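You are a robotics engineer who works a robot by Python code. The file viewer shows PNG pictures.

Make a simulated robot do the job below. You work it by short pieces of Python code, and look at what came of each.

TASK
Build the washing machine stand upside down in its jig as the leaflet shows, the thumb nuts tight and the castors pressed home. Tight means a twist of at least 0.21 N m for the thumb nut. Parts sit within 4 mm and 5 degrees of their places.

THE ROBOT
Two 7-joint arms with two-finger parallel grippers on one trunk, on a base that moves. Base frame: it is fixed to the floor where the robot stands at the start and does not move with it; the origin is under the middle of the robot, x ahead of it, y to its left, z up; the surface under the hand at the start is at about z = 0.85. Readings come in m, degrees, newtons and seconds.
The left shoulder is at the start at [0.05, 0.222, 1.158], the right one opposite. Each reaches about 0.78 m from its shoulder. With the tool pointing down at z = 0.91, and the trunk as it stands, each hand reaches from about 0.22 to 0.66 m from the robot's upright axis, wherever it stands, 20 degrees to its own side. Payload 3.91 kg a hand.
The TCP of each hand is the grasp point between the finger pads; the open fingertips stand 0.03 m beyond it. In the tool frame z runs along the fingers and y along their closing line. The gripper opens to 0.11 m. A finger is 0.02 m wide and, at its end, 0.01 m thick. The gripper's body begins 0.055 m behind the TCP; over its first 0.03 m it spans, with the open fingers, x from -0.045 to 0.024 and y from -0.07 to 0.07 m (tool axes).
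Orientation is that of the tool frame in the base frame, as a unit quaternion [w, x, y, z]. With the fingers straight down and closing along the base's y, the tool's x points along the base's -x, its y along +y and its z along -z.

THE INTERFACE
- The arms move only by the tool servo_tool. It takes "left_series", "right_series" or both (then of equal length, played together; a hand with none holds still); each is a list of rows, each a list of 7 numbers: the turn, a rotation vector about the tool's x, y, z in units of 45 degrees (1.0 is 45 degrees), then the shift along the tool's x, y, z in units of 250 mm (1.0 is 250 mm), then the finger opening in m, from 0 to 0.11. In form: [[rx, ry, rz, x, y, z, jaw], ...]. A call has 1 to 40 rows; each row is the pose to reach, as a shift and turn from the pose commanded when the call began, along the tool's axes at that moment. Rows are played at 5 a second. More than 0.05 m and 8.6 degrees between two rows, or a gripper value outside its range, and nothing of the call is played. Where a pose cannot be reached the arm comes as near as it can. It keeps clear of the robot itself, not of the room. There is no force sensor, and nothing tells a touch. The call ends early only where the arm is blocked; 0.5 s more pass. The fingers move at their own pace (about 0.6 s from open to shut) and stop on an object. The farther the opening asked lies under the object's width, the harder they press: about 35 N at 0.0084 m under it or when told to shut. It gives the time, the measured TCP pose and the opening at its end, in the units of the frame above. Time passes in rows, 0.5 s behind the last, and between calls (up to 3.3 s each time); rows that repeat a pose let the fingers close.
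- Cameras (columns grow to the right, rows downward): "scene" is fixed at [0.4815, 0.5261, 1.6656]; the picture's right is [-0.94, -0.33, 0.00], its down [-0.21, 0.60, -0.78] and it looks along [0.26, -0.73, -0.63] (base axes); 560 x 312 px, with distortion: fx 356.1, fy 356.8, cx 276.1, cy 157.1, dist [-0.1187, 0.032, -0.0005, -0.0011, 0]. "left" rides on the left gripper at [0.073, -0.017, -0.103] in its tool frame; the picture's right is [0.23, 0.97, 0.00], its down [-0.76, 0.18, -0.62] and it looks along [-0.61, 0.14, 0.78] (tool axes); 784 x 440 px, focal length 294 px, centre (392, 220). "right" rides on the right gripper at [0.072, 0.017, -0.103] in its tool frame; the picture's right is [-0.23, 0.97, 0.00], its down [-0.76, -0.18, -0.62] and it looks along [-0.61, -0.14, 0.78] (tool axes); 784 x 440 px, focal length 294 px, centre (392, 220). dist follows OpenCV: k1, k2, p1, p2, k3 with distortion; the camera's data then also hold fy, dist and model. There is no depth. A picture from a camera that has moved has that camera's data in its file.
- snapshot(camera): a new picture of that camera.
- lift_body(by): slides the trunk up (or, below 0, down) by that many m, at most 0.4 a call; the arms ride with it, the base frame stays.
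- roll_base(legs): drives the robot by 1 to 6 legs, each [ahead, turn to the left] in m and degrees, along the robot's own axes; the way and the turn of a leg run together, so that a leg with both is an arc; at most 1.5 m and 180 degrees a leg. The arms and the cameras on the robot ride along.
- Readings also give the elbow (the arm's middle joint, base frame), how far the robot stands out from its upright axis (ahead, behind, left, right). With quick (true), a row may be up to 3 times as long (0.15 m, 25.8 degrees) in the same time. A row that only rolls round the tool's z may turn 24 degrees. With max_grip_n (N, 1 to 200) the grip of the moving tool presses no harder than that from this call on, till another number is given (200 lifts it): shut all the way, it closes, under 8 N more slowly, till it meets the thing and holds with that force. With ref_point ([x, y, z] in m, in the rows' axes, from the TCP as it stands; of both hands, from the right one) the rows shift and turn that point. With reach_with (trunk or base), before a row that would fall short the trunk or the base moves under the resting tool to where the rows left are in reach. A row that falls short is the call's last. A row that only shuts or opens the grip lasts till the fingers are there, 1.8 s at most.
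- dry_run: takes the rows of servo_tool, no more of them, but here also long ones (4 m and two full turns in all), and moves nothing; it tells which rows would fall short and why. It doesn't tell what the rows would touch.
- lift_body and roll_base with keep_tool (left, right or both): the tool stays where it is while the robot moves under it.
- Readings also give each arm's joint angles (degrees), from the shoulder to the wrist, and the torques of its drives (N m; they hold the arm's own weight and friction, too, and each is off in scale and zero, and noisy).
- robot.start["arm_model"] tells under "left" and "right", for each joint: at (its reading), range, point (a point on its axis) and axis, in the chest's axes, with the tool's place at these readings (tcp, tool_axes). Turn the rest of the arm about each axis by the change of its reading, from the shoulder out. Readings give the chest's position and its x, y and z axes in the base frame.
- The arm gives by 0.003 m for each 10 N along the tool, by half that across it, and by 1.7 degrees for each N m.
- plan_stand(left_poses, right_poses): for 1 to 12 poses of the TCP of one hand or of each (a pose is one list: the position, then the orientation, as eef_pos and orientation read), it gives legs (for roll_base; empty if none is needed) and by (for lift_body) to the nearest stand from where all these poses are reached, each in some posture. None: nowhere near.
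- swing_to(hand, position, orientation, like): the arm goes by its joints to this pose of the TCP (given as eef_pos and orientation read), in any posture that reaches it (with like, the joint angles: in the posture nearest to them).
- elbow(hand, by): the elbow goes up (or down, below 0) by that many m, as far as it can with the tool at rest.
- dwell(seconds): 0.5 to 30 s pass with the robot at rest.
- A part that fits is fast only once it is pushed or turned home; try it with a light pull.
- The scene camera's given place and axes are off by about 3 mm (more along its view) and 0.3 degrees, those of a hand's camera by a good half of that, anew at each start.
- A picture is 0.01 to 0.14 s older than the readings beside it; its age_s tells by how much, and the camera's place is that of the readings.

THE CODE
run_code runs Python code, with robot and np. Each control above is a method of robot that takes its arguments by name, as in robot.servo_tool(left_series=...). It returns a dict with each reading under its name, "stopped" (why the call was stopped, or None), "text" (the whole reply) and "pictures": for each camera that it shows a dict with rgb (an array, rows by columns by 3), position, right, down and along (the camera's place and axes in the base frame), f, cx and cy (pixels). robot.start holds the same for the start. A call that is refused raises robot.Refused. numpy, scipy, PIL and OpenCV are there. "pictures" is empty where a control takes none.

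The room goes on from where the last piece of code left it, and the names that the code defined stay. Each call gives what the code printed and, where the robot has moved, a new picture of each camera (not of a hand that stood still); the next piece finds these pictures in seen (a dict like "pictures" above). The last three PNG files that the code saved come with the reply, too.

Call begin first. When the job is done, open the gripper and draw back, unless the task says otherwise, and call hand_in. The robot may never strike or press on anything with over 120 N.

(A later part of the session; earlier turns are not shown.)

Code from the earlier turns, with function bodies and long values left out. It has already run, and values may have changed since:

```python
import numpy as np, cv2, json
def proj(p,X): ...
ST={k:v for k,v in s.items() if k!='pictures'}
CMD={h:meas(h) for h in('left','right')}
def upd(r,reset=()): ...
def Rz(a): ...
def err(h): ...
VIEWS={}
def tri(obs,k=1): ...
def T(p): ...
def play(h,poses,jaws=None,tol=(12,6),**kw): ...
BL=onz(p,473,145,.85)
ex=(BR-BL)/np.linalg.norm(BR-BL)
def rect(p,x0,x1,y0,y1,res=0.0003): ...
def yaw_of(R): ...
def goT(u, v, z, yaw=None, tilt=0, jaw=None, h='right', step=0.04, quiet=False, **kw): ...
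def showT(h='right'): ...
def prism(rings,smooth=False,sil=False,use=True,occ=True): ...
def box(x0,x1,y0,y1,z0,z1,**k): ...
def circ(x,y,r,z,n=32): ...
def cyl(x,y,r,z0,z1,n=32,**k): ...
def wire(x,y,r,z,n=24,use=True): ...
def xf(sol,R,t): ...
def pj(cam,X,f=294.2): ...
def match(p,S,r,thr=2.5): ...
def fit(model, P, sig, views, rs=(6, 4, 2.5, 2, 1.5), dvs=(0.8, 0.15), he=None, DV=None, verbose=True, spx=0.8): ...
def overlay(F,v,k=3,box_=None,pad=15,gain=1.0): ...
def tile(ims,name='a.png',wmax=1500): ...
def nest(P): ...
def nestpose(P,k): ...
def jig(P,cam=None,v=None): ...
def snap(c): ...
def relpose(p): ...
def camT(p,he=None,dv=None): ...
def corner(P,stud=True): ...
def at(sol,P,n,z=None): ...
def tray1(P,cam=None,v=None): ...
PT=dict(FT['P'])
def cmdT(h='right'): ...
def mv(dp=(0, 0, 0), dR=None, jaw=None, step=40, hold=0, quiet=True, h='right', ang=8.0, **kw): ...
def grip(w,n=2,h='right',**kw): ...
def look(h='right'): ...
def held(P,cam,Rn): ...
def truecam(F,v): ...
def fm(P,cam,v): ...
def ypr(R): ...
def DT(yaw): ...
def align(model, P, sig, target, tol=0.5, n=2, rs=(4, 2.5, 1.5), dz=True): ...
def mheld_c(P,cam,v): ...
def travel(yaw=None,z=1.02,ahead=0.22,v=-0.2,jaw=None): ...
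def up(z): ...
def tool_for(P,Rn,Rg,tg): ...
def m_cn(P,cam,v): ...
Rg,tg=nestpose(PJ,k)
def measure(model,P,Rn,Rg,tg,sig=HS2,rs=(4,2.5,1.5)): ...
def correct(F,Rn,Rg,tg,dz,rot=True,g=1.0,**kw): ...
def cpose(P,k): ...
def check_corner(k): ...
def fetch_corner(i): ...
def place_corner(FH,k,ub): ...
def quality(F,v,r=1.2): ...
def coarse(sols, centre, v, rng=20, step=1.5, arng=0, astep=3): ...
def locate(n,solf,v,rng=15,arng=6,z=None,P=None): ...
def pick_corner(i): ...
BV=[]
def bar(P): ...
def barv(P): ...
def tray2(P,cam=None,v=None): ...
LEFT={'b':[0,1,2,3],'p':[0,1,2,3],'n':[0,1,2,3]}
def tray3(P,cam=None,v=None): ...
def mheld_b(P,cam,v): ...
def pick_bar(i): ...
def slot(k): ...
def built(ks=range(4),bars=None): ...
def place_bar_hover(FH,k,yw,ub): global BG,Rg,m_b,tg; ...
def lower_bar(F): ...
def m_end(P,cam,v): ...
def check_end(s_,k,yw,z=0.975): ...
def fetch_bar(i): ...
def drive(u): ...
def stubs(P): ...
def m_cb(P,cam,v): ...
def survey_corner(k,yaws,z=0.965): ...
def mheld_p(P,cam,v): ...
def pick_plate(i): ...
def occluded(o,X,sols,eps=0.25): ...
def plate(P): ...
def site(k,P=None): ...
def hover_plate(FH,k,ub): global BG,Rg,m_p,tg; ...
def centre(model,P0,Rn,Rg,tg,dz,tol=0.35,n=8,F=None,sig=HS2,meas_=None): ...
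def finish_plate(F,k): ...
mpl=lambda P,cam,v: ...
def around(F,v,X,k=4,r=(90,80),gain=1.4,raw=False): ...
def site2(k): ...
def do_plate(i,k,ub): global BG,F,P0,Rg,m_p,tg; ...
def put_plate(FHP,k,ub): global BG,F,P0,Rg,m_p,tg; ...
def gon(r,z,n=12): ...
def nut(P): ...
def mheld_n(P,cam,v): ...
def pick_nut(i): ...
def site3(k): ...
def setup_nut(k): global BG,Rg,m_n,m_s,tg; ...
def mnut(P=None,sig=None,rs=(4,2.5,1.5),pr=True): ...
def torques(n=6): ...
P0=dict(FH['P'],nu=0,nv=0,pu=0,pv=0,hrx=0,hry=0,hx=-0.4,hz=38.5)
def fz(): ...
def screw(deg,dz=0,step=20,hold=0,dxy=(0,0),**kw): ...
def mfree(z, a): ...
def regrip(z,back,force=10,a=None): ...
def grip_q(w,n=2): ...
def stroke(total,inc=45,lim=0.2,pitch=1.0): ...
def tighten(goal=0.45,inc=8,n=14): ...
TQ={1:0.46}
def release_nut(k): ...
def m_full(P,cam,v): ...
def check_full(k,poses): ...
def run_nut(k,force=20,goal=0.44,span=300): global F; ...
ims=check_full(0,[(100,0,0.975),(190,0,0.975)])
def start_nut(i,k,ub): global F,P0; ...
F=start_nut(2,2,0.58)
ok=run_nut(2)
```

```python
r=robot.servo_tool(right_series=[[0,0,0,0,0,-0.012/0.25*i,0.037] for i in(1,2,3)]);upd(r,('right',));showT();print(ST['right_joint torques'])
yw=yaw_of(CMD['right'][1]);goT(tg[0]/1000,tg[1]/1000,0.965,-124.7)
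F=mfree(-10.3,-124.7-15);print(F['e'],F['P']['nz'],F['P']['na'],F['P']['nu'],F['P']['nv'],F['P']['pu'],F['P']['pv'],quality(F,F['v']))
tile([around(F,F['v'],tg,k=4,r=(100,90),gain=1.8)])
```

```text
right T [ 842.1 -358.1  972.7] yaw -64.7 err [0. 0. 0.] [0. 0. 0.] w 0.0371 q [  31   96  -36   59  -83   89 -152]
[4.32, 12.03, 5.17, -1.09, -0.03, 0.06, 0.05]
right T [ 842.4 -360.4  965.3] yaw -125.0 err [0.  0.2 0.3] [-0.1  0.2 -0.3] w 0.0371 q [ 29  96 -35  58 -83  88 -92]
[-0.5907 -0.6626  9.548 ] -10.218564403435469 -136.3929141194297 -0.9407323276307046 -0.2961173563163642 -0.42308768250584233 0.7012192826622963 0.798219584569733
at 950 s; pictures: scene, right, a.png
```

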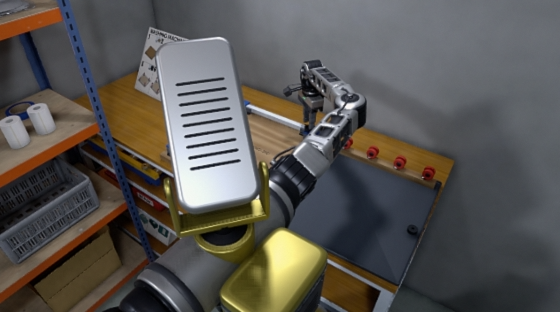

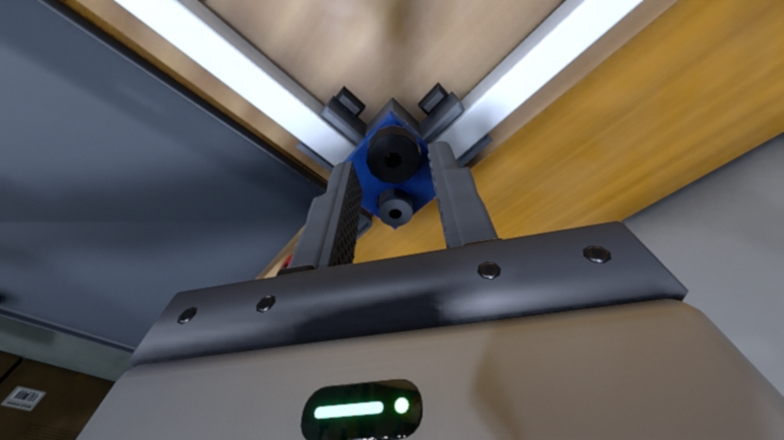

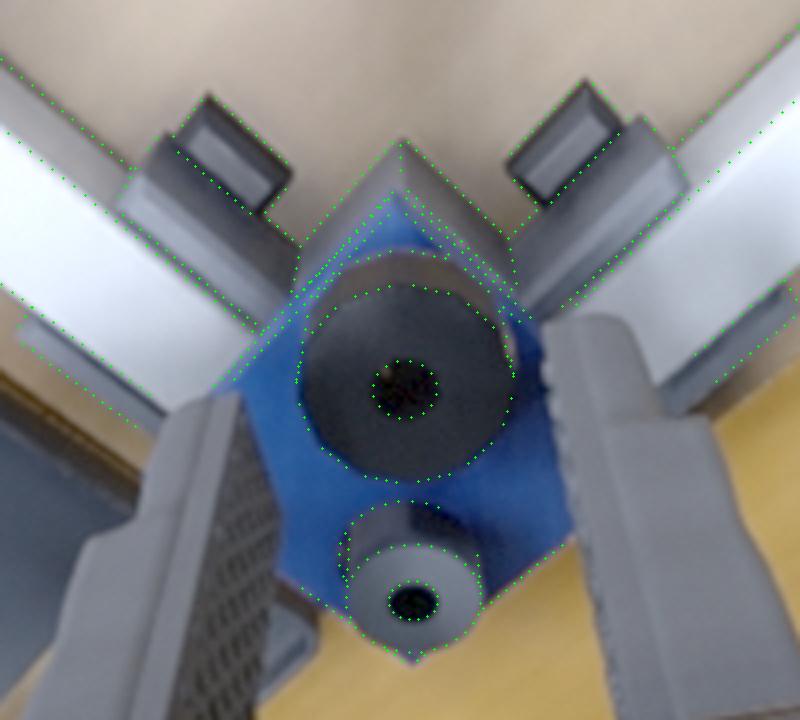

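```python
def finish_nut(k,z,goal=0.44,force=20,nmax=16):
    global F
    yw=yaw_of(CMD['right'][1])
    for it in range(3):
        F=mfree(z,yw-15);e=F['e']-[0,0,z]
        if np.linalg.norm(e[:2])<0.7 and abs(e[2])<0.8: break
        assert it==0 or abs(e[2])<3
        mv(-e*[.8,.8,1],step=7)
    play('right',[CMD['right']]*5,[0.0]*5,max_grip_n=force);print(e,ST['right_width']);assert 0.026<ST['right_width']<0.0315
    log=[];hi=0
    for j in range(nmax):
        screw(10,-0.03,step=10);t7=ST['right_joint torques'][6];lag=float(err('right')[1][2]);log.append('%.2f/%.1f/%.1f'%(t7,lag,ST['right_width']*1000))
        if t7>=goal: break
    print(' '.join(log));TQ[k]=t7
finish_nut(2,-10.2)
```

```text
[ 0.0927 -0.0092 -0.0856] 0.0288
0.35/0.5/28.8 0.35/0.7/28.8 0.38/0.4/28.9 0.28/0.2/29.3 0.23/0.3/28.7 -0.10/-0.2/27.4 0.35/0.3/27.4 0.46/0.8/27.4
at 958 s; pictures: scene, right
```

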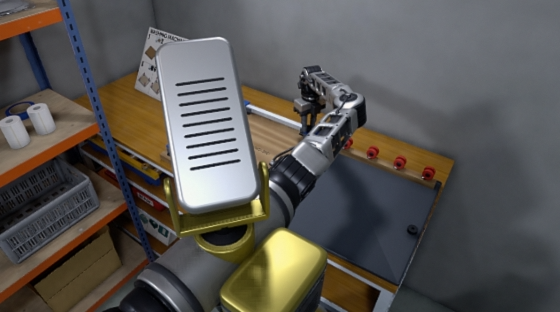

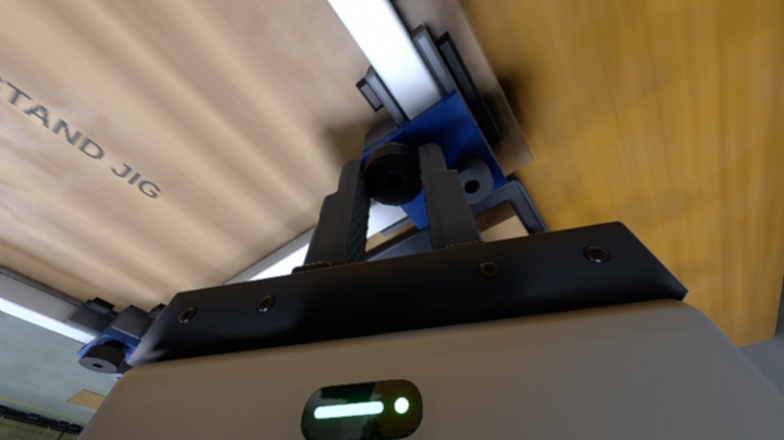

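```python
release_nut(2)
ims=check_full(2,[(-170,0,0.975),(-80,0,0.975)])
def regrip(z,back,force=10,a=None):
    grip_q(0.036);mv((0,0,8));screw(-back,step=23);mv((0,0,-8+0.0))
    yw=yaw_of(CMD['right'][1])
    for it in range(3):
        F=mfree(z,yw-15);e=F['e']-[0,0,z]
        assert abs(e[2])<2.8,e
        if np.linalg.norm(e[:2])<0.7 and abs(e[2])<0.8: break
        mv(-e*0.7)
    play('right',[CMD['right']]*5,[0.0]*5,max_grip_n=force)
    print('regrip: nut z %.2f  hand off'%(F['P']['nz']),np.round(e,1),'w',ST['right_width'])
    assert 0.026<ST['right_width']<0.0315
    return F
up(1.02);r=robot.elbow(hand='right',by=0.03);upd(r);showT();print(ST['right_elbow'],ST['chest position'])
F=start_nut(3,3,0.92)
tile(ims)
```

```text
n 1208 matched 1123 med|e| 0.23 | du=0.18(0.13) dv=-0.53(0.15) dz=0.57(0.27) da=-0.27(0.11) rx=0.34(0.17) ry=-0.26(0.17) a_=0.68(0.15) u_=-0.69(0.12) v_=0.86(0.13) z_=2.10(0.26) nz=1.32(0.25) na=0.46(1.91) yA=-0.64(0.09) yB=-0.43(0.09)
right T [ 834.9 -370.2 1020.4] yaw -80.3 err [ 1.  -1.2  0.4] [-0.3  0.  -0.3] w 0.1002 q [  16   99  -17   54  -83   94 -140]
[0.5648, -0.3144, 1.1852] [0.651, 0.1968, 1.1405]
right T [ 806.4 -200.9 1020. ] yaw 180.0 err [ 1.9 -0.9  0. ] [-0.2  0.1 -0. ] w 0.0501 q [ 27 130 -49 108 -59  68 -16]
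base(T) [ 0.0861  0.3627 -1.4   ] out [0.338, 0.293, 0.448, 0.599] t 973.0
n3 coarse 3.68 1.5 0.0 -6.0 -> [ 369.49 -146.95   -3.56] was [ 368.77 -147.78    0.3 ] quality 0.94
off [ 0.4   0.15 -3.95] q 0.9
off [-0.46 -0.51 -0.99] q 0.9
off [-0.45 -0.56 -0.12] q 0.93
off [-0.18  0.4  -0.01] q 0.88
off [-0.33  0.15 -0.08] q 0.93
width 0.0277
n 57 matched 51 med|e| 0.11 | hx=-0.60(0.38) hy=0.02(0.19) hz=38.68(0.56) hrx=-0.10(0.47) hry=0.21(0.71) hrz=0.39(2.13)
q 0.8947368421052632
right T [ 305.1 -199.9 1020.4] yaw -119.8 err [-0.5  0.1  0.4] [-0.  -0.2  0.2] w 0.0277 q [ 37 125 -51 105 -65  75 -74]
base(T) [ 0.9192  0.3386 -2.    ] out [0.312, 0.293, 0.447, 0.603] t 988.9
right T [1165.4 -364.9  999.9] yaw -64.7 err [ 0.7  1.  -0.1] [-0.2 -0.1 -0. ] w 0.0277 q [  28  103  -37   63  -76   88 -152]
v262 nut-stud [ 0.6   0.28 10.68] tilt [-0.    0.13] | hand [-0.73  0.04 38.52  0.57] | tcp-cmd [0.3 1.  0.7] q7 -151.5 T [3.64, 13.26, 5.03, -1.41, 0.07, -0.08, 0.05]
q 0.7907801418439716
v263 nut-stud [-0.8   0.4   3.38] tilt [0.   0.05] | hand [-0.71  0.03 38.52  0.55] | tcp-cmd [-0.5  1.3  1.1] q7 -152.1 T [3.6, 12.31, 5.26, -1.89, -0.04, 0.07, -0.03]
v264 nut-stud [ 0.94 -0.22  2.  ] tilt [0.04 0.02] | hand [-0.73  0.04 38.52  0.58] | tcp-cmd [0.7 1.  0.7] q7 -152.1 T [3.44, 13.09, 5.11, -1.69, 0.02, -0.02, 0.05]
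v265 nut-stud [-0.61  0.15  1.97] tilt [0.04 0.1 ] | hand [-0.7   0.02 38.51  0.39] | tcp-cmd [-0.2  1.2  0.6] q7 -152.1 T [4.15, 12.98, 5.08, -1.69, 0.05, 0.02, -0.02]
v266 nut-stud [-0.51 -0.01  1.96] tilt [0.05 0.1 ] | hand [-0.72  0.04 38.51  0.48] | tcp-cmd [-0.5  1.2  0.6] q7 -152.1 T [3.88, 12.39, 5.13, -1.91, -0.02, 0.03, 0.02]
v267 nut-stud [-0.1   0.69 -2.01] tilt [0.08 0.02] | hand [-0.68 -0.   38.48  0.56] | tcp-cmd [-0.   1.8  1.6] q7 -152.0 T [3.34, 12.49, 5.24, -1.35, 0.0, -0.07, 0.07]
v268 nut-stud [-0.37  0.52 -3.3 ] tilt [0.06 0.11] | hand [-0.63 -0.01 38.5   0.58] | tcp-cmd [-0.3  1.6  1.8] q7 -152.0 T [3.27, 12.21, 4.78, -1.74, 0.12, -0.14, 0.0]
v269 nut-stud [-0.38  0.43 -5.34] tilt [0.35 0.1 ] | hand [-0.59 -0.02 38.5   0.53] | tcp-cmd [-0.1  1.5  1.3] q7 -152.0 T [3.24, 12.35, 5.12, -1.98, 0.07, 0.08, 0.1]
v270 nut-stud [-0.13  0.26 -5.39] tilt [0.24 0.06] | hand [-0.62 -0.01 38.5   0.57] | tcp-cmd [0.1 1.3 2.7] q7 -152.1 T [3.28, 11.66, 3.65, -1.22, 0.16, 0.09, 0.09]
at 998 s; pictures: scene, right, left, a.png
```

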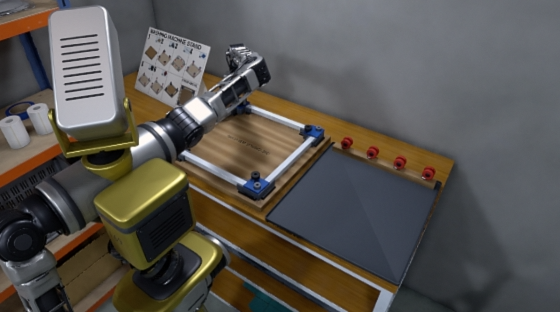

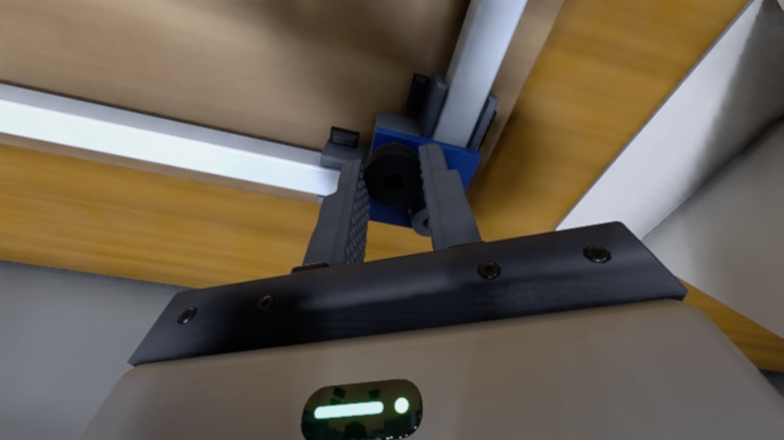

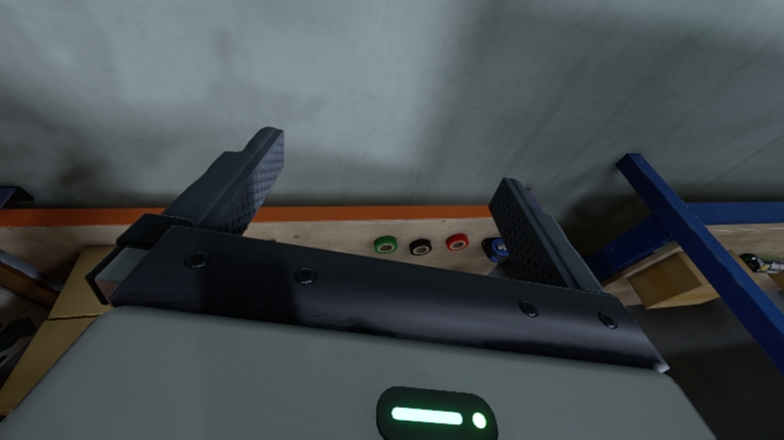

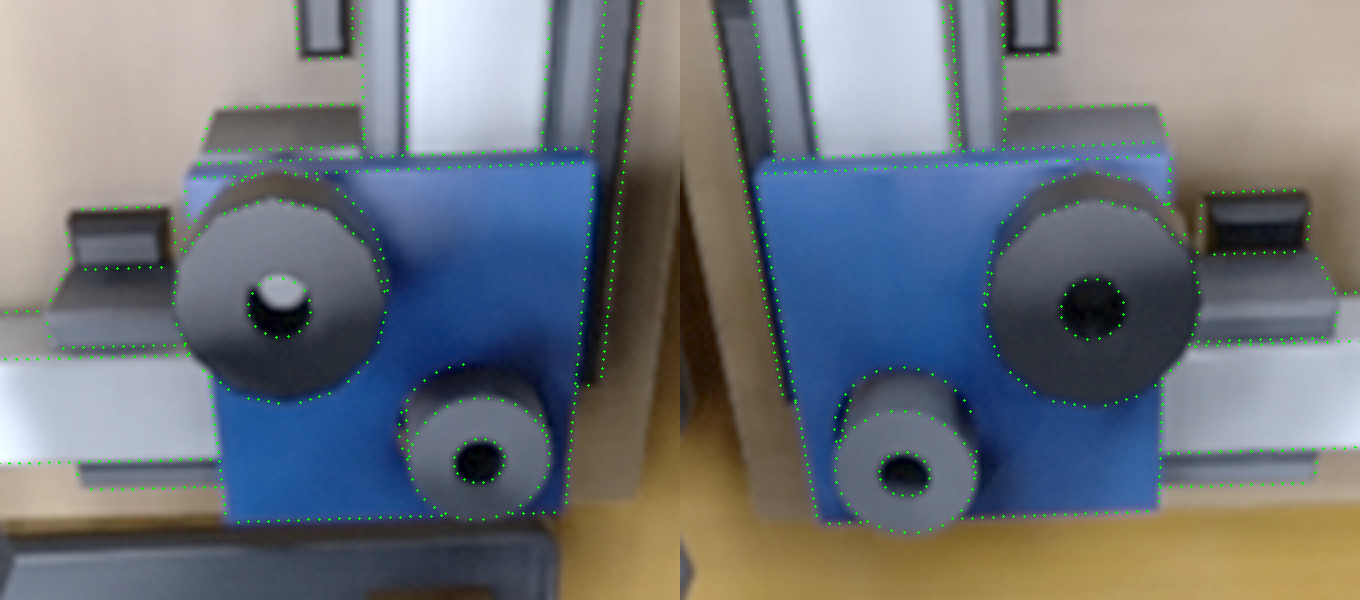

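```python
ok=run_nut(3);print(ok)
```

```text
turned 300 z -6.6 0.09/0.2/27.6 0.08/0.1/27.6 0.07/0.2/27.6 0.08/-0.1/27.5 0.09/-0.1/27.5
regrip: nut z -6.62  hand off [ 0.4 -0.  -0.8] w 0.029
turned 600 z -7.41 0.09/0.2/29.0 0.06/-0.2/29.0 0.09/-0.1/29.0 0.08/-0.0/29.0 0.03/-0.1/29.0
regrip: nut z -7.27  hand off [ 0.4  0.4 -0.3] w 0.0287
turned 900 z -8.14 0.04/0.1/28.7 0.07/0.2/28.7 0.08/-0.1/28.7 0.08/-0.1/28.7 0.04/-0.1/28.7
regrip: nut z -8.35  hand off [0.3 0.3 0. ] w 0.0274
turned 1200 z -9.05 0.06/-0.1/27.4 0.07/-0.2/27.4 0.08/0.0/27.4 0.07/0.1/27.4 0.05/0.1/27.4
regrip: nut z -9.23  hand off [ 0.6 -0.2 -0.7] w 0.029
turned 1500 z -9.94 0.05/-0.1/29.0 0.06/0.2/29.0 0.00/0.3/29.0 0.06/0.1/29.0 0.06/0.1/29.0 0.07/0.2/29.0 0.09/0.0/29.0 0.14/0.2/29.0 0.12/0.3/29.0 0.17/0.3/29.0 0.19/0.0/29.0 0.26/0.3/29.0 0.33/0.3/29.0
regrip: nut z -10.01  hand off [-0.1 -0.4 -0.7] w 0.0284
turned 1550 z -9.94 -0.04/0.0/27.2 0.37/0.6/27.2 0.39/0.6/27.2 0.47/0.8/27.2
True
at 1075 s; pictures: scene, right
```

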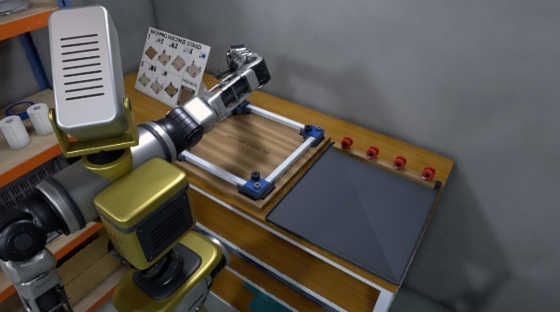

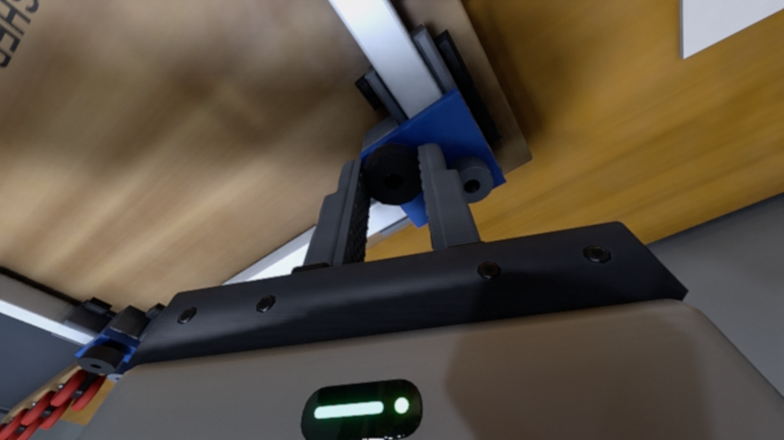

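```python
release_nut(3)
ims=check_full(3,[(-90,0,0.975),(-350,0,0.975)])
up(1.03);mv(dR=Rz(80));travel(180,jaw=0.11,z=1.03);drive(0.45)
WV=[]
for (u,v_,z,yw,tl) in[(0.66,-0.385,0.975,180,0),(0.66,-0.385,0.975,-90,0),(0.66,-0.385,0.975,90,0),(0.69,-0.32,0.95,-85,40),(0.59,-0.32,0.95,-85,40)]:
    goT(u,v_,z,yw,tl,quiet=True);WV.append(look())
up(1.0)
F0=dict(he=None,DV={v:None for v in WV})
tile([around(F0,v,[695,-384,895],k=5,r=(70,60),gain=1.6,raw=True) for v in WV[:4]])
tile(ims,'b.png')
```

```text
n 1137 matched 1044 med|e| 0.23 | du=0.33(0.16) dv=-0.47(0.15) dz=0.54(0.29) da=-0.20(0.11) rx=0.21(0.18) ry=-0.03(0.18) a_=0.11(0.16) u_=-0.73(0.12) v_=-0.37(0.13) z_=1.59(0.24) nz=0.93(0.26) na=-0.43(2.48) yA=-0.44(0.09) yB=-0.17(0.10)
right T [1139.5 -198.3 1029.2] yaw -179.8 err [-0.1  1.7 -0.8] [-0.1  0.2  0.2] w 0.1099 q [ 48 122 -52 111 -70  83  -8]
base(T) [ 0.4569  0.3542 -1.7   ] out [0.335, 0.293, 0.448, 0.599] t 1095.1
at 1114 s; pictures: scene, right, left, a.png, b.png
```

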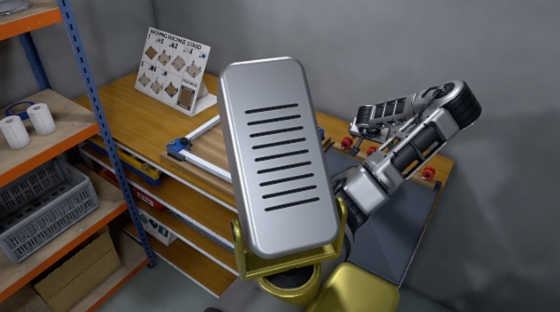

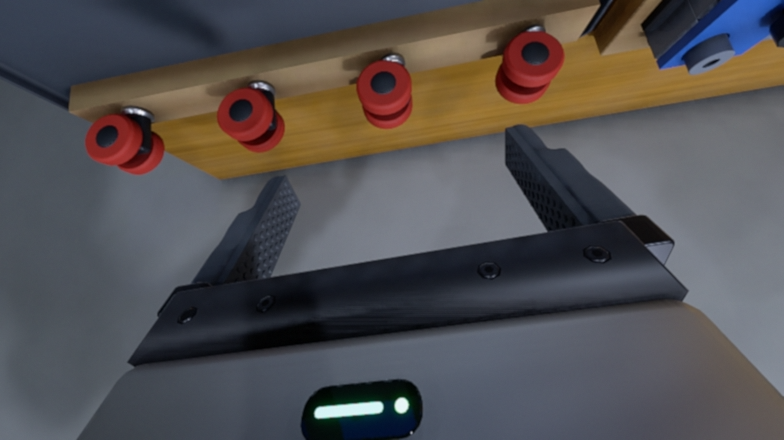

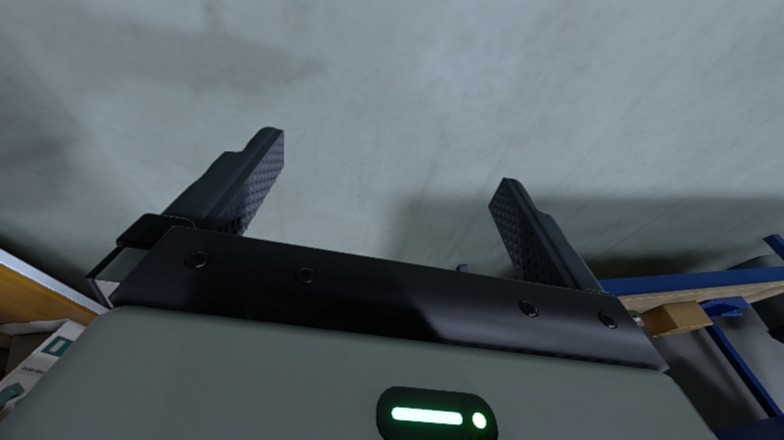

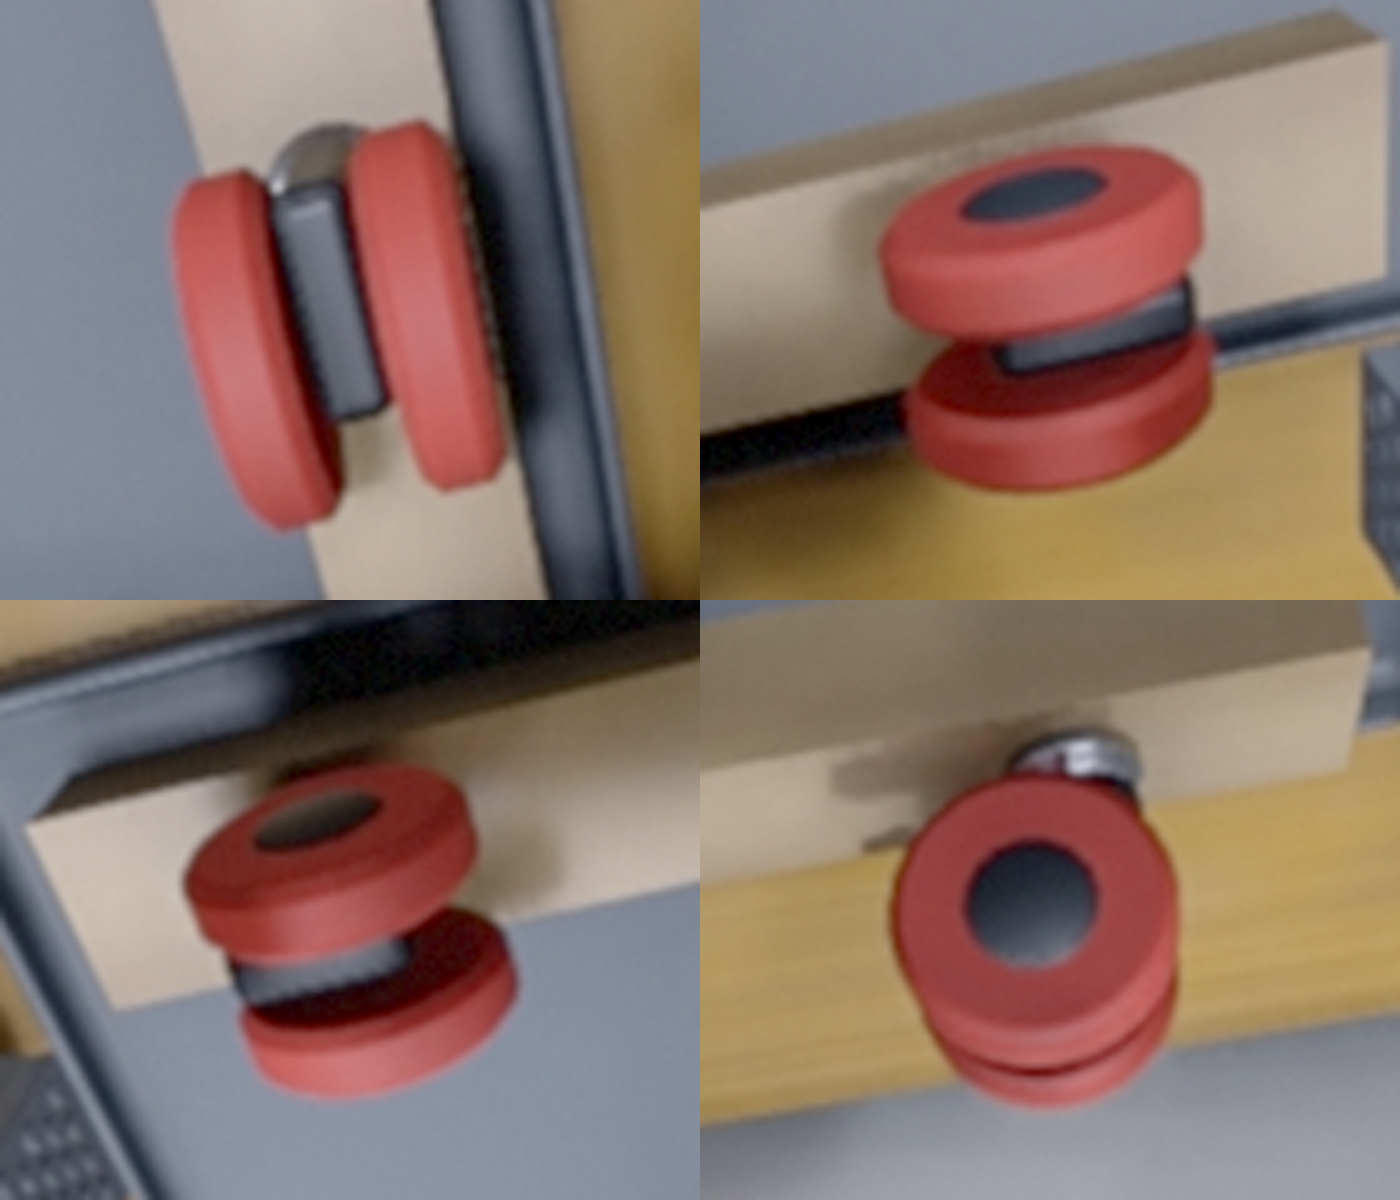

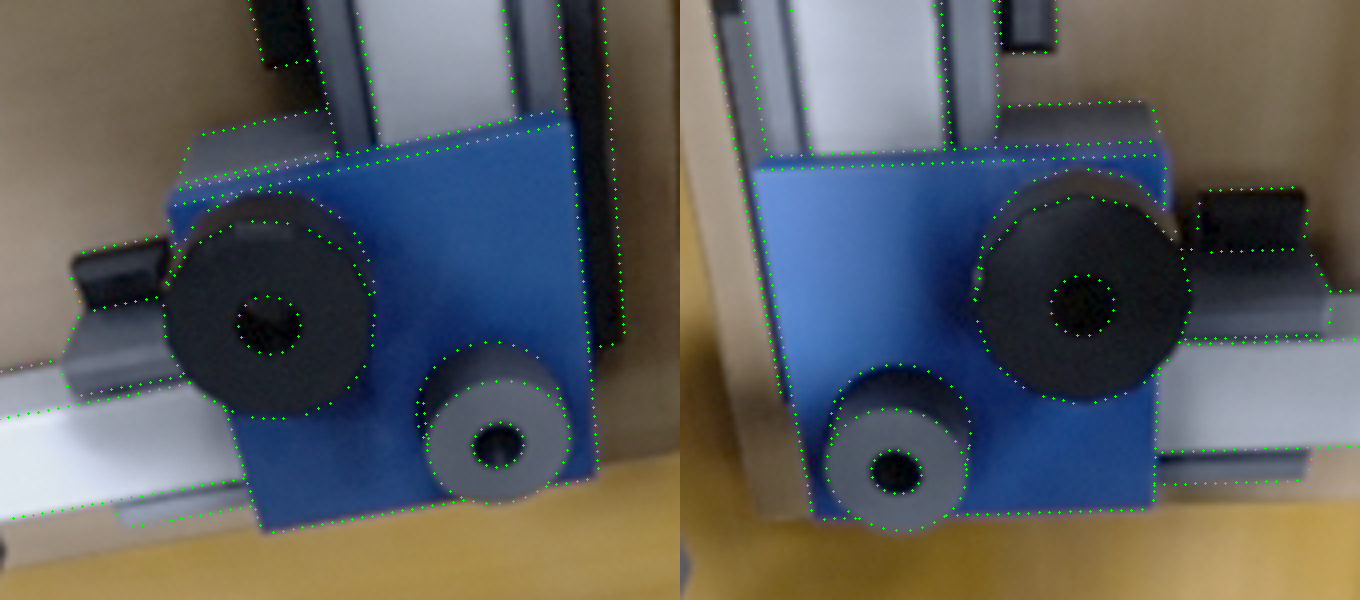

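```python
RY=np.array([[1,0,0],[0,0,1],[0,-1,0]],float)  # local z -> y
def castor(P,stem=False):
    o=[];c=np.array([-P['tr'],0,P['wz']])
    for sg_ in(1,-1):
        r,ch=P['wr'],P['wch']
        w=prism([circ(0,0,r-ch,sg_*P['wi']),circ(0,0,r,sg_*(P['wi']+ch)),circ(0,0,r,sg_*(P['wo']-ch)),circ(0,0,r-ch,sg_*P['wo'])],smooth=True,sil=True)
        o+=xf([w,wire(0,0,P['hr'],sg_*(P['wo']+0.3),24)],RY,c)
    o+=[box(P['bx0'],P['bx1'],-P['by'],P['by'],P['ch'],P['bz'],sil=True),cyl(0,0,P['cr'],0,P['ch'],24,sil=True)]
    if stem: o+=[cyl(0,0,P['sr'],-P['sl'],0,16,sil=True)]
    return o
def rack(P): return xf([box(-P['rl'],P['rl'],-P['rw'],P['rw'],0,P['rz']-P['tz'])],Rz(0.3),np.array([P['ru'],P['rv'],P['tz']]))
def m_rack(P,cam=None,v=None):
    o=rack(P);c=castor(P)
    for i in LEFT['w']: o+=at(c,P,f'w{i}',P['rz'])
    return o
LEFT['w']=[0,1,2,3]
print(T(tri([(WV[3],*(np.array([1035-700,900-600])/5+pj(camT(VIEWS[WV[3]]),np.array([[695,-384,895.]]))[0][0].astype(int)-[70,60])),(WV[1],*(np.array([1035-700,195])/5+pj(camT(VIEWS[WV[1]]),np.array([[695,-384,895.]]))[0][0].astype(int)-[70,60]))])[0]))
PW=dict(tz=PT['tz'],tr=7,wz=26,wr=18,wch=1.5,wi=5.5,wo=16,hr=8.5,bx0=-16,bx1=8,by=4.5,ch=4,bz=32,cr=8.5,rl=190,rw=16,rz=876,ru=552,rv=-384,sr=3.5,sl=20)
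for i in range(4): PW.update({f'w{i}u':702-100*i,f'w{i}v':-383-0.5*i,f'w{i}a':0.3})
F0=dict(P=PW,DV={v:None for v in WV},model=m_rack,he=None)
tile([around(F0,v,[695,-384,895],k=4,r=(62,60),gain=1.6) for v in WV[:4]])
```

```text
[ 0.6938 -0.368   0.9021]
at 1114 s; pictures: a.png
```

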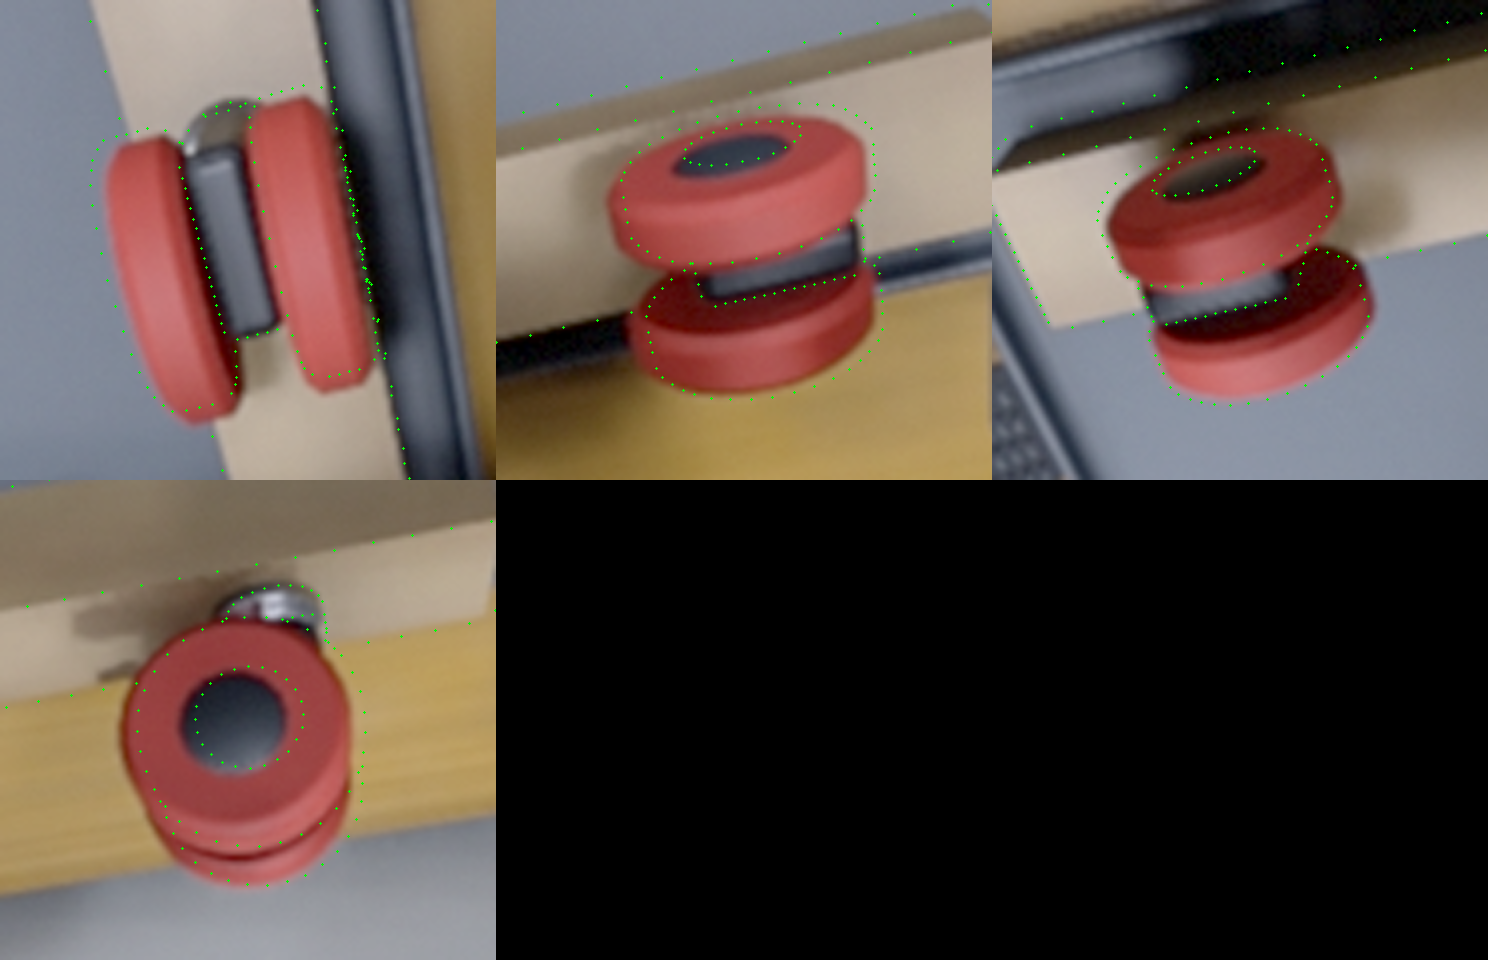

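```python
PW.update(tr=8.5,wo=14.8,rw=15,wz=27)
sgw={f'w{i}{k}':(1.5 if k!='a' else 2) for i in range(4) for k in'uva'}
dimw=dict(tr=1,wz=1.5,wr=.7,wch=.4,wi=.7,wo=.7,hr=.7,bx0=1,bx1=1,by=.5,ch=1,bz=1.5,cr=.7,rl=2,rw=1,rz=1.5,ru=2,rv=1)
VW=WV+['c11','c12','t3','t2',BV[2]]
F1=fit(m_rack,PW,dict(dimw,**sgw),VW,rs=(5,4,3),dvs=(0.6,0.12),verbose=False)
FW=fit(m_rack,F1['P'],dict(dimw,**sgw),VW,rs=(2.5,2,1.5),dvs=(0.6,0.12),DV=F1['DV']);PW=FW['P']
tile([around(FW,v,[695,-384,895],k=4,r=(62,60),gain=1.6) for v in(WV[0],WV[1],WV[3])])
im=rect(VIEWS['L3'],0.3,.43,0.01,.14,0.0001)
tile([cv2.resize(im[y-90:y+90,x-90:x+90],None,fx=2,fy=2,interpolation=cv2.INTER_CUBIC) for x,y in((255,360),(1000,360),(255,1105),(1000,1105))],'b.png',wmax=730)
```

```text
n 4357 matched 4123 med|e| 0.17 | tr=10.08(0.12) wz=26.14(0.07) wr=18.68(0.04) wch=1.80(0.07) wi=4.84(0.05) wo=14.59(0.04) hr=8.45(0.03) bx0=-17.77(0.26) bx1=5.88(0.17) by=4.68(0.10) ch=5.39(0.15) bz=30.61(0.24) cr=7.69(0.10) rl=189.83(0.18) rw=15.18(0.04) rz=875.41(0.08) ru=551.63(0.24) rv=-383.91(0.22) w0u=703.40(0.25) w0v=-382.93(0.22) w0a=0.32(0.20) w1u=603.70(0.23) w1v=-383.46(0.21) w1a=0.29(0.17) w2u=503.93(0.24) w2v=-384.04(0.21) w2a=0.34(0.16) w3u=404.12(0.30) w3v=-384.62(0.23) w3a=0.06(0.24)
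Traceback (most recent call last):
  File "code81", line 9, in <module>
    im=rect(VIEWS['L3'],0.3,.43,0.01,.14,0.0001)
  File "code15", line 5, in rect
    X,Y=np.meshgrid(np.arange(x0,x1,res),np.arange(y1,y0,-res));P=BL+X.reshape(-1,1)*ex+Y.reshape(-1,1)*up
                                                                                        ~~~~~~~~~~~~~~~^~~
TypeError: unsupported operand type(s) for *: 'float' and 'function'
at 1114 s; pictures: a.png
```

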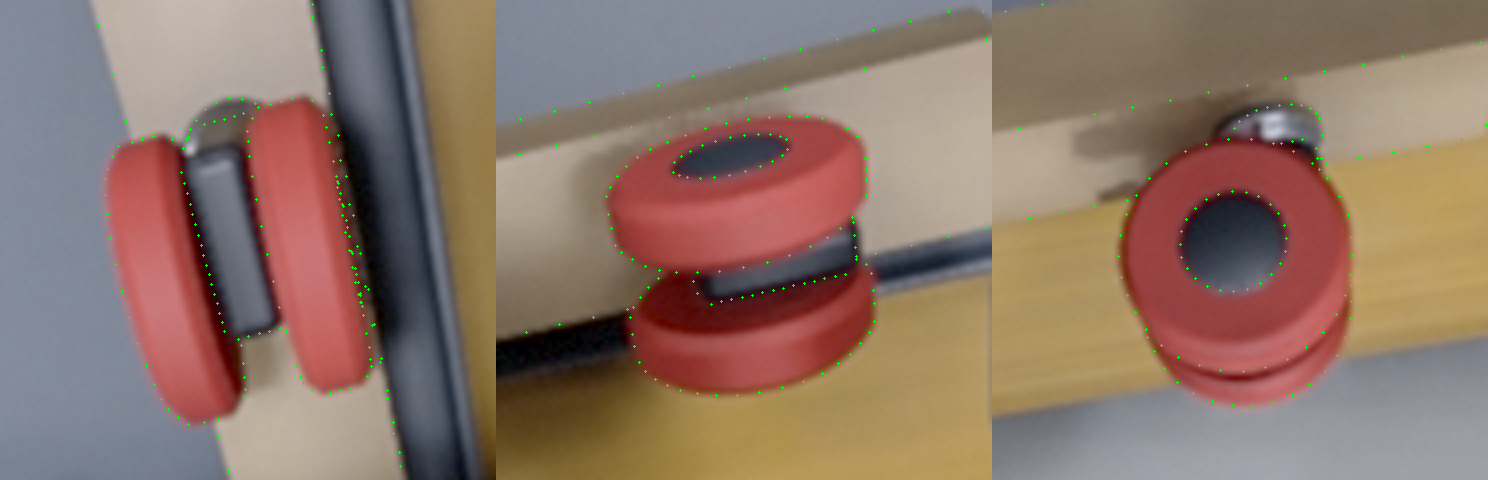

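```python
def rect(p,x0,x1,y0,y1,res=0.0003):
    upv=np.cross([0,0,1],ex)*0.5+np.array([0,0,.866])
    X,Y=np.meshgrid(np.arange(x0,x1,res),np.arange(y1,y0,-res));P=BL+X.reshape(-1,1)*ex+Y.reshape(-1,1)*upv
    px=proj(p,P).astype(np.float32);return cv2.remap(p['rgb'],px[:,0].reshape(X.shape),px[:,1].reshape(X.shape),cv2.INTER_CUBIC)
im=rect(VIEWS['L3'],0.3,.43,0.01,.14,0.0001);im=(255*np.clip(im/160.,0,1)**0.7).astype(np.uint8)
tile([cv2.resize(im[y-100:y+100,x-100:x+100],None,fx=2,fy=2,interpolation=cv2.INTER_CUBIC) for x,y in((270,375),(985,375),(270,1090),(985,1090))],'b.png',wmax=810)
```

```text
at 1114 s; pictures: b.png
```

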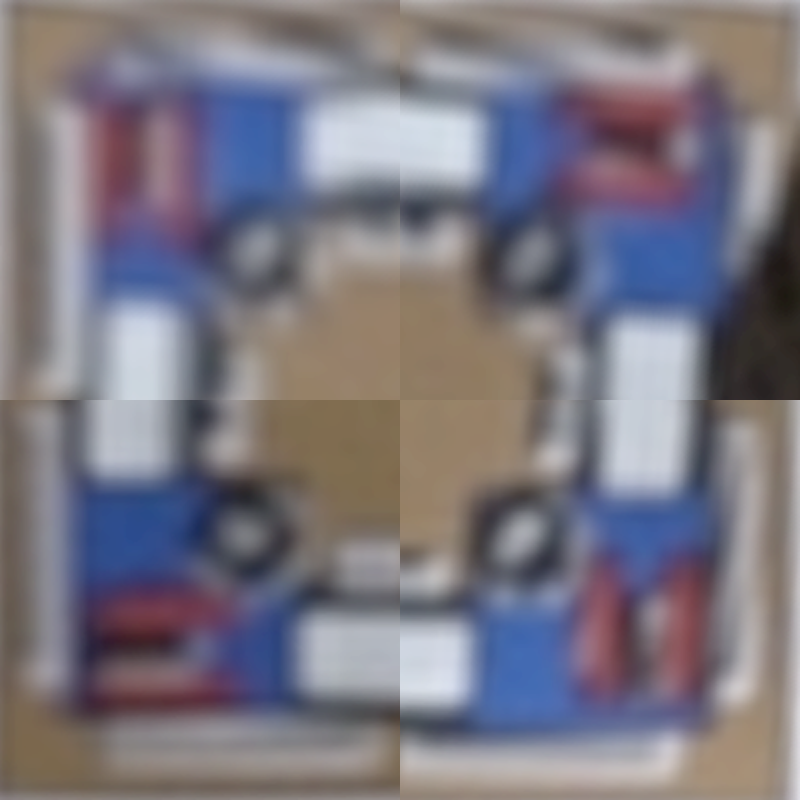

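```python
RnW=DT(180).T
def mheld_w(P,cam,v): return xf(castor(P,True),*held(P,cam,RnW))
def pick_castor(i):
    n=f'w{i}';g0=np.array([PW[n+'u']-4,PW[n+'v'],PW['rz']+42])
    goT(g0[0]/1000,g0[1]/1000,1.0,180.3,jaw=0.055,quiet=True);mv((0,0,-35))
    v=look();F=fit(m_rack,PW,{n+'u':1,n+'v':1,n+'a':4},[v],rs=(6,4,2.5,1.5),dvs=(0.7,0.12),verbose=False)
    mw=lambda P,cam,v: at(castor(P),P,n,P['rz']);q=quality(dict(F,model=mw),v);P=F['P']
    print(n,[round(P[n+k]-PW[n+k],2) for k in'uva'],'q',q);assert q>0.65
    R=DT(180+P[n+'a']);g0=np.array([P[n+'u'],P[n+'v'],PW['rz']+42])+Rz(P[n+'a'])@[-4,0,0]
    c=truecam(F,v);mv(g0+[0,0,2]-c[2],R@c[3].T,jaw=0.046,step=12)
    for it in range(3):
        v=look();F=fit(m_rack,P,{},[v],rs=(4,2.5,1.5),dvs=(0.7,0.12),verbose=False);c=truecam(F,v);e=g0-c[2];print('off',np.round(e,2))
        if np.linalg.norm(e[:2])<0.7 and abs(e[2])<1.2: break
        mv(e*.6)
    grip(0.0,n=4,max_grip_n=200);assert 0.026<ST['right_width']<0.034
    LEFT['w'].remove(i);print(ST['right_joint torques'])
    mv((0,0,8),step=4);print(ST['right_joint torques'],err('right')[0]);mv((0,0,32),step=8)
    v=look();F=fit(mheld_w,dict(PW,hx=4,hy=0,hz=42,hrx=0,hry=0,hrz=0),dict(hx=1,hy=.5,hz=1,hrx=.7,hry=1,hrz=1),[v],rs=(4,2.5,1.5),dvs=(1e-3,1e-3));q=quality(F,v);print('q',q)
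    F['v']=v;return F
FH=pick_castor(0)
tile([overlay(FH,FH['v'],6,(330,90,460,250),gain=1.6),cv2.resize(VIEWS[FH['v']]['rgb'][90:250,330:460],None,fx=5,fy=5,interpolation=cv2.INTER_CUBIC)])
```

```text
w0 [np.float64(0.22), np.float64(0.08), np.float64(0.71)] q 0.8583333333333333
off [ 0.7   0.65 -2.97]
off [-0.15 -0.09 -0.93]
width 0.0289
[4.31, 15.17, 4.3, -0.9, 0.03, -0.06, 0.02]
[4.76, 15.33, 4.37, -0.83, 0.06, 0.03, 0.01] [-0.0006 -0.091   0.5488]
n 92 matched 77 med|e| 0.44 | hx=3.99(0.35) hy=-0.04(0.20) hz=42.16(0.58) hrx=0.35(0.34) hry=-0.37(0.70) hrz=0.29(0.40)
q 0.6595744680851063
at 1124 s; pictures: scene, right, a.png
```

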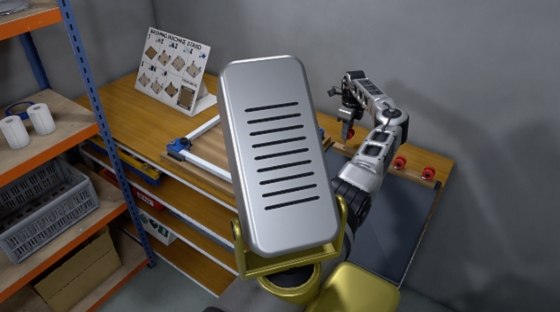

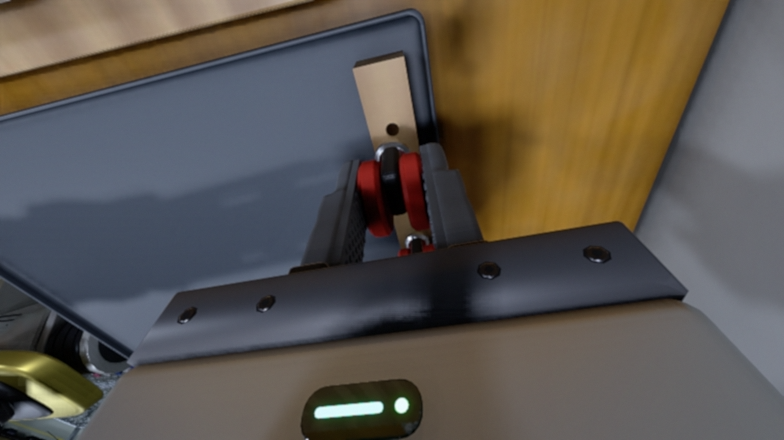

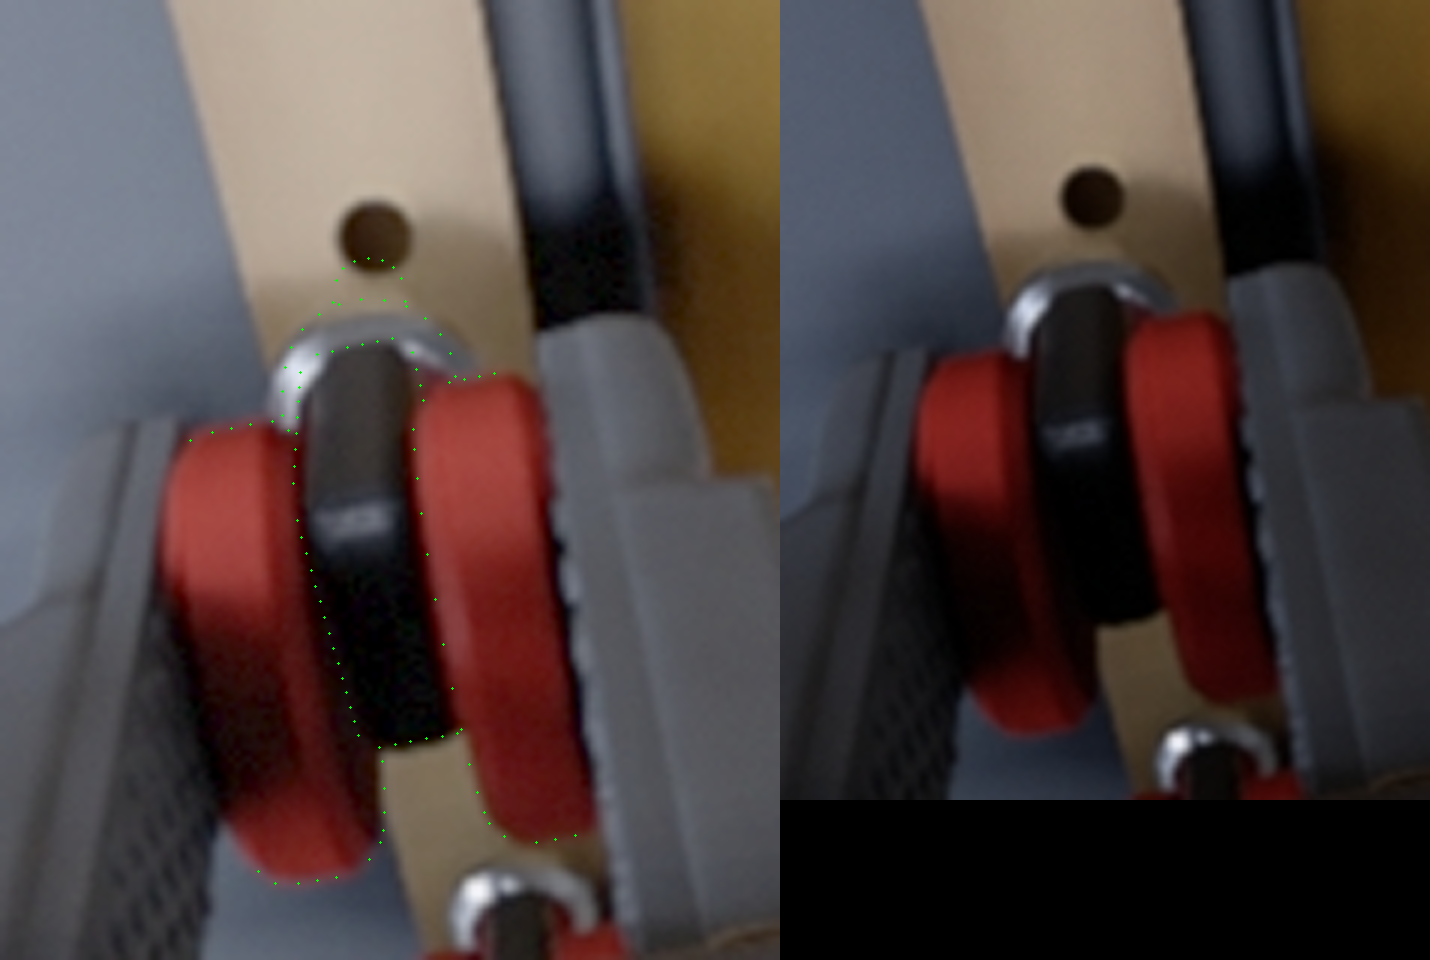

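```python
v0=FH['v']
mh=lambda P,cam,v: rack(P)+[wire(P['hu'],P['hv'],P['hr2'],P['rz']+.1,16)]+[o for i in LEFT['w'] for o in at(castor(P),P,f'w{i}',P['rz'])]
F=fit(mh,dict(PW,hu=PW['w0u'],hv=PW['w0v'],hr2=3.8),dict(hu=2,hv=1,hr2=1),[v0],rs=(4,2.5,1.5),dvs=(0.7,0.12))
up(0.99);goT(0.66,-0.25,0.99,quiet=True);v1=look()
goT(0.66,-0.25,0.99,180,30,quiet=True);v2=look()
goT(0.66,-0.25,1.02,180,0,quiet=True)
tile([cv2.resize((255*(VIEWS[v]['rgb'][115:185,360:425]/255.)**0.7).astype(np.uint8),None,fx=8,fy=8,interpolation=cv2.INTER_CUBIC) for v in(v0,v1,v2)],wmax=1600)
```

```text
n 111 matched 104 med|e| 0.18 | hu=701.44(0.24) hv=-383.06(0.20) hr2=4.12(0.13)
at 1129 s; pictures: scene, right, a.png
```

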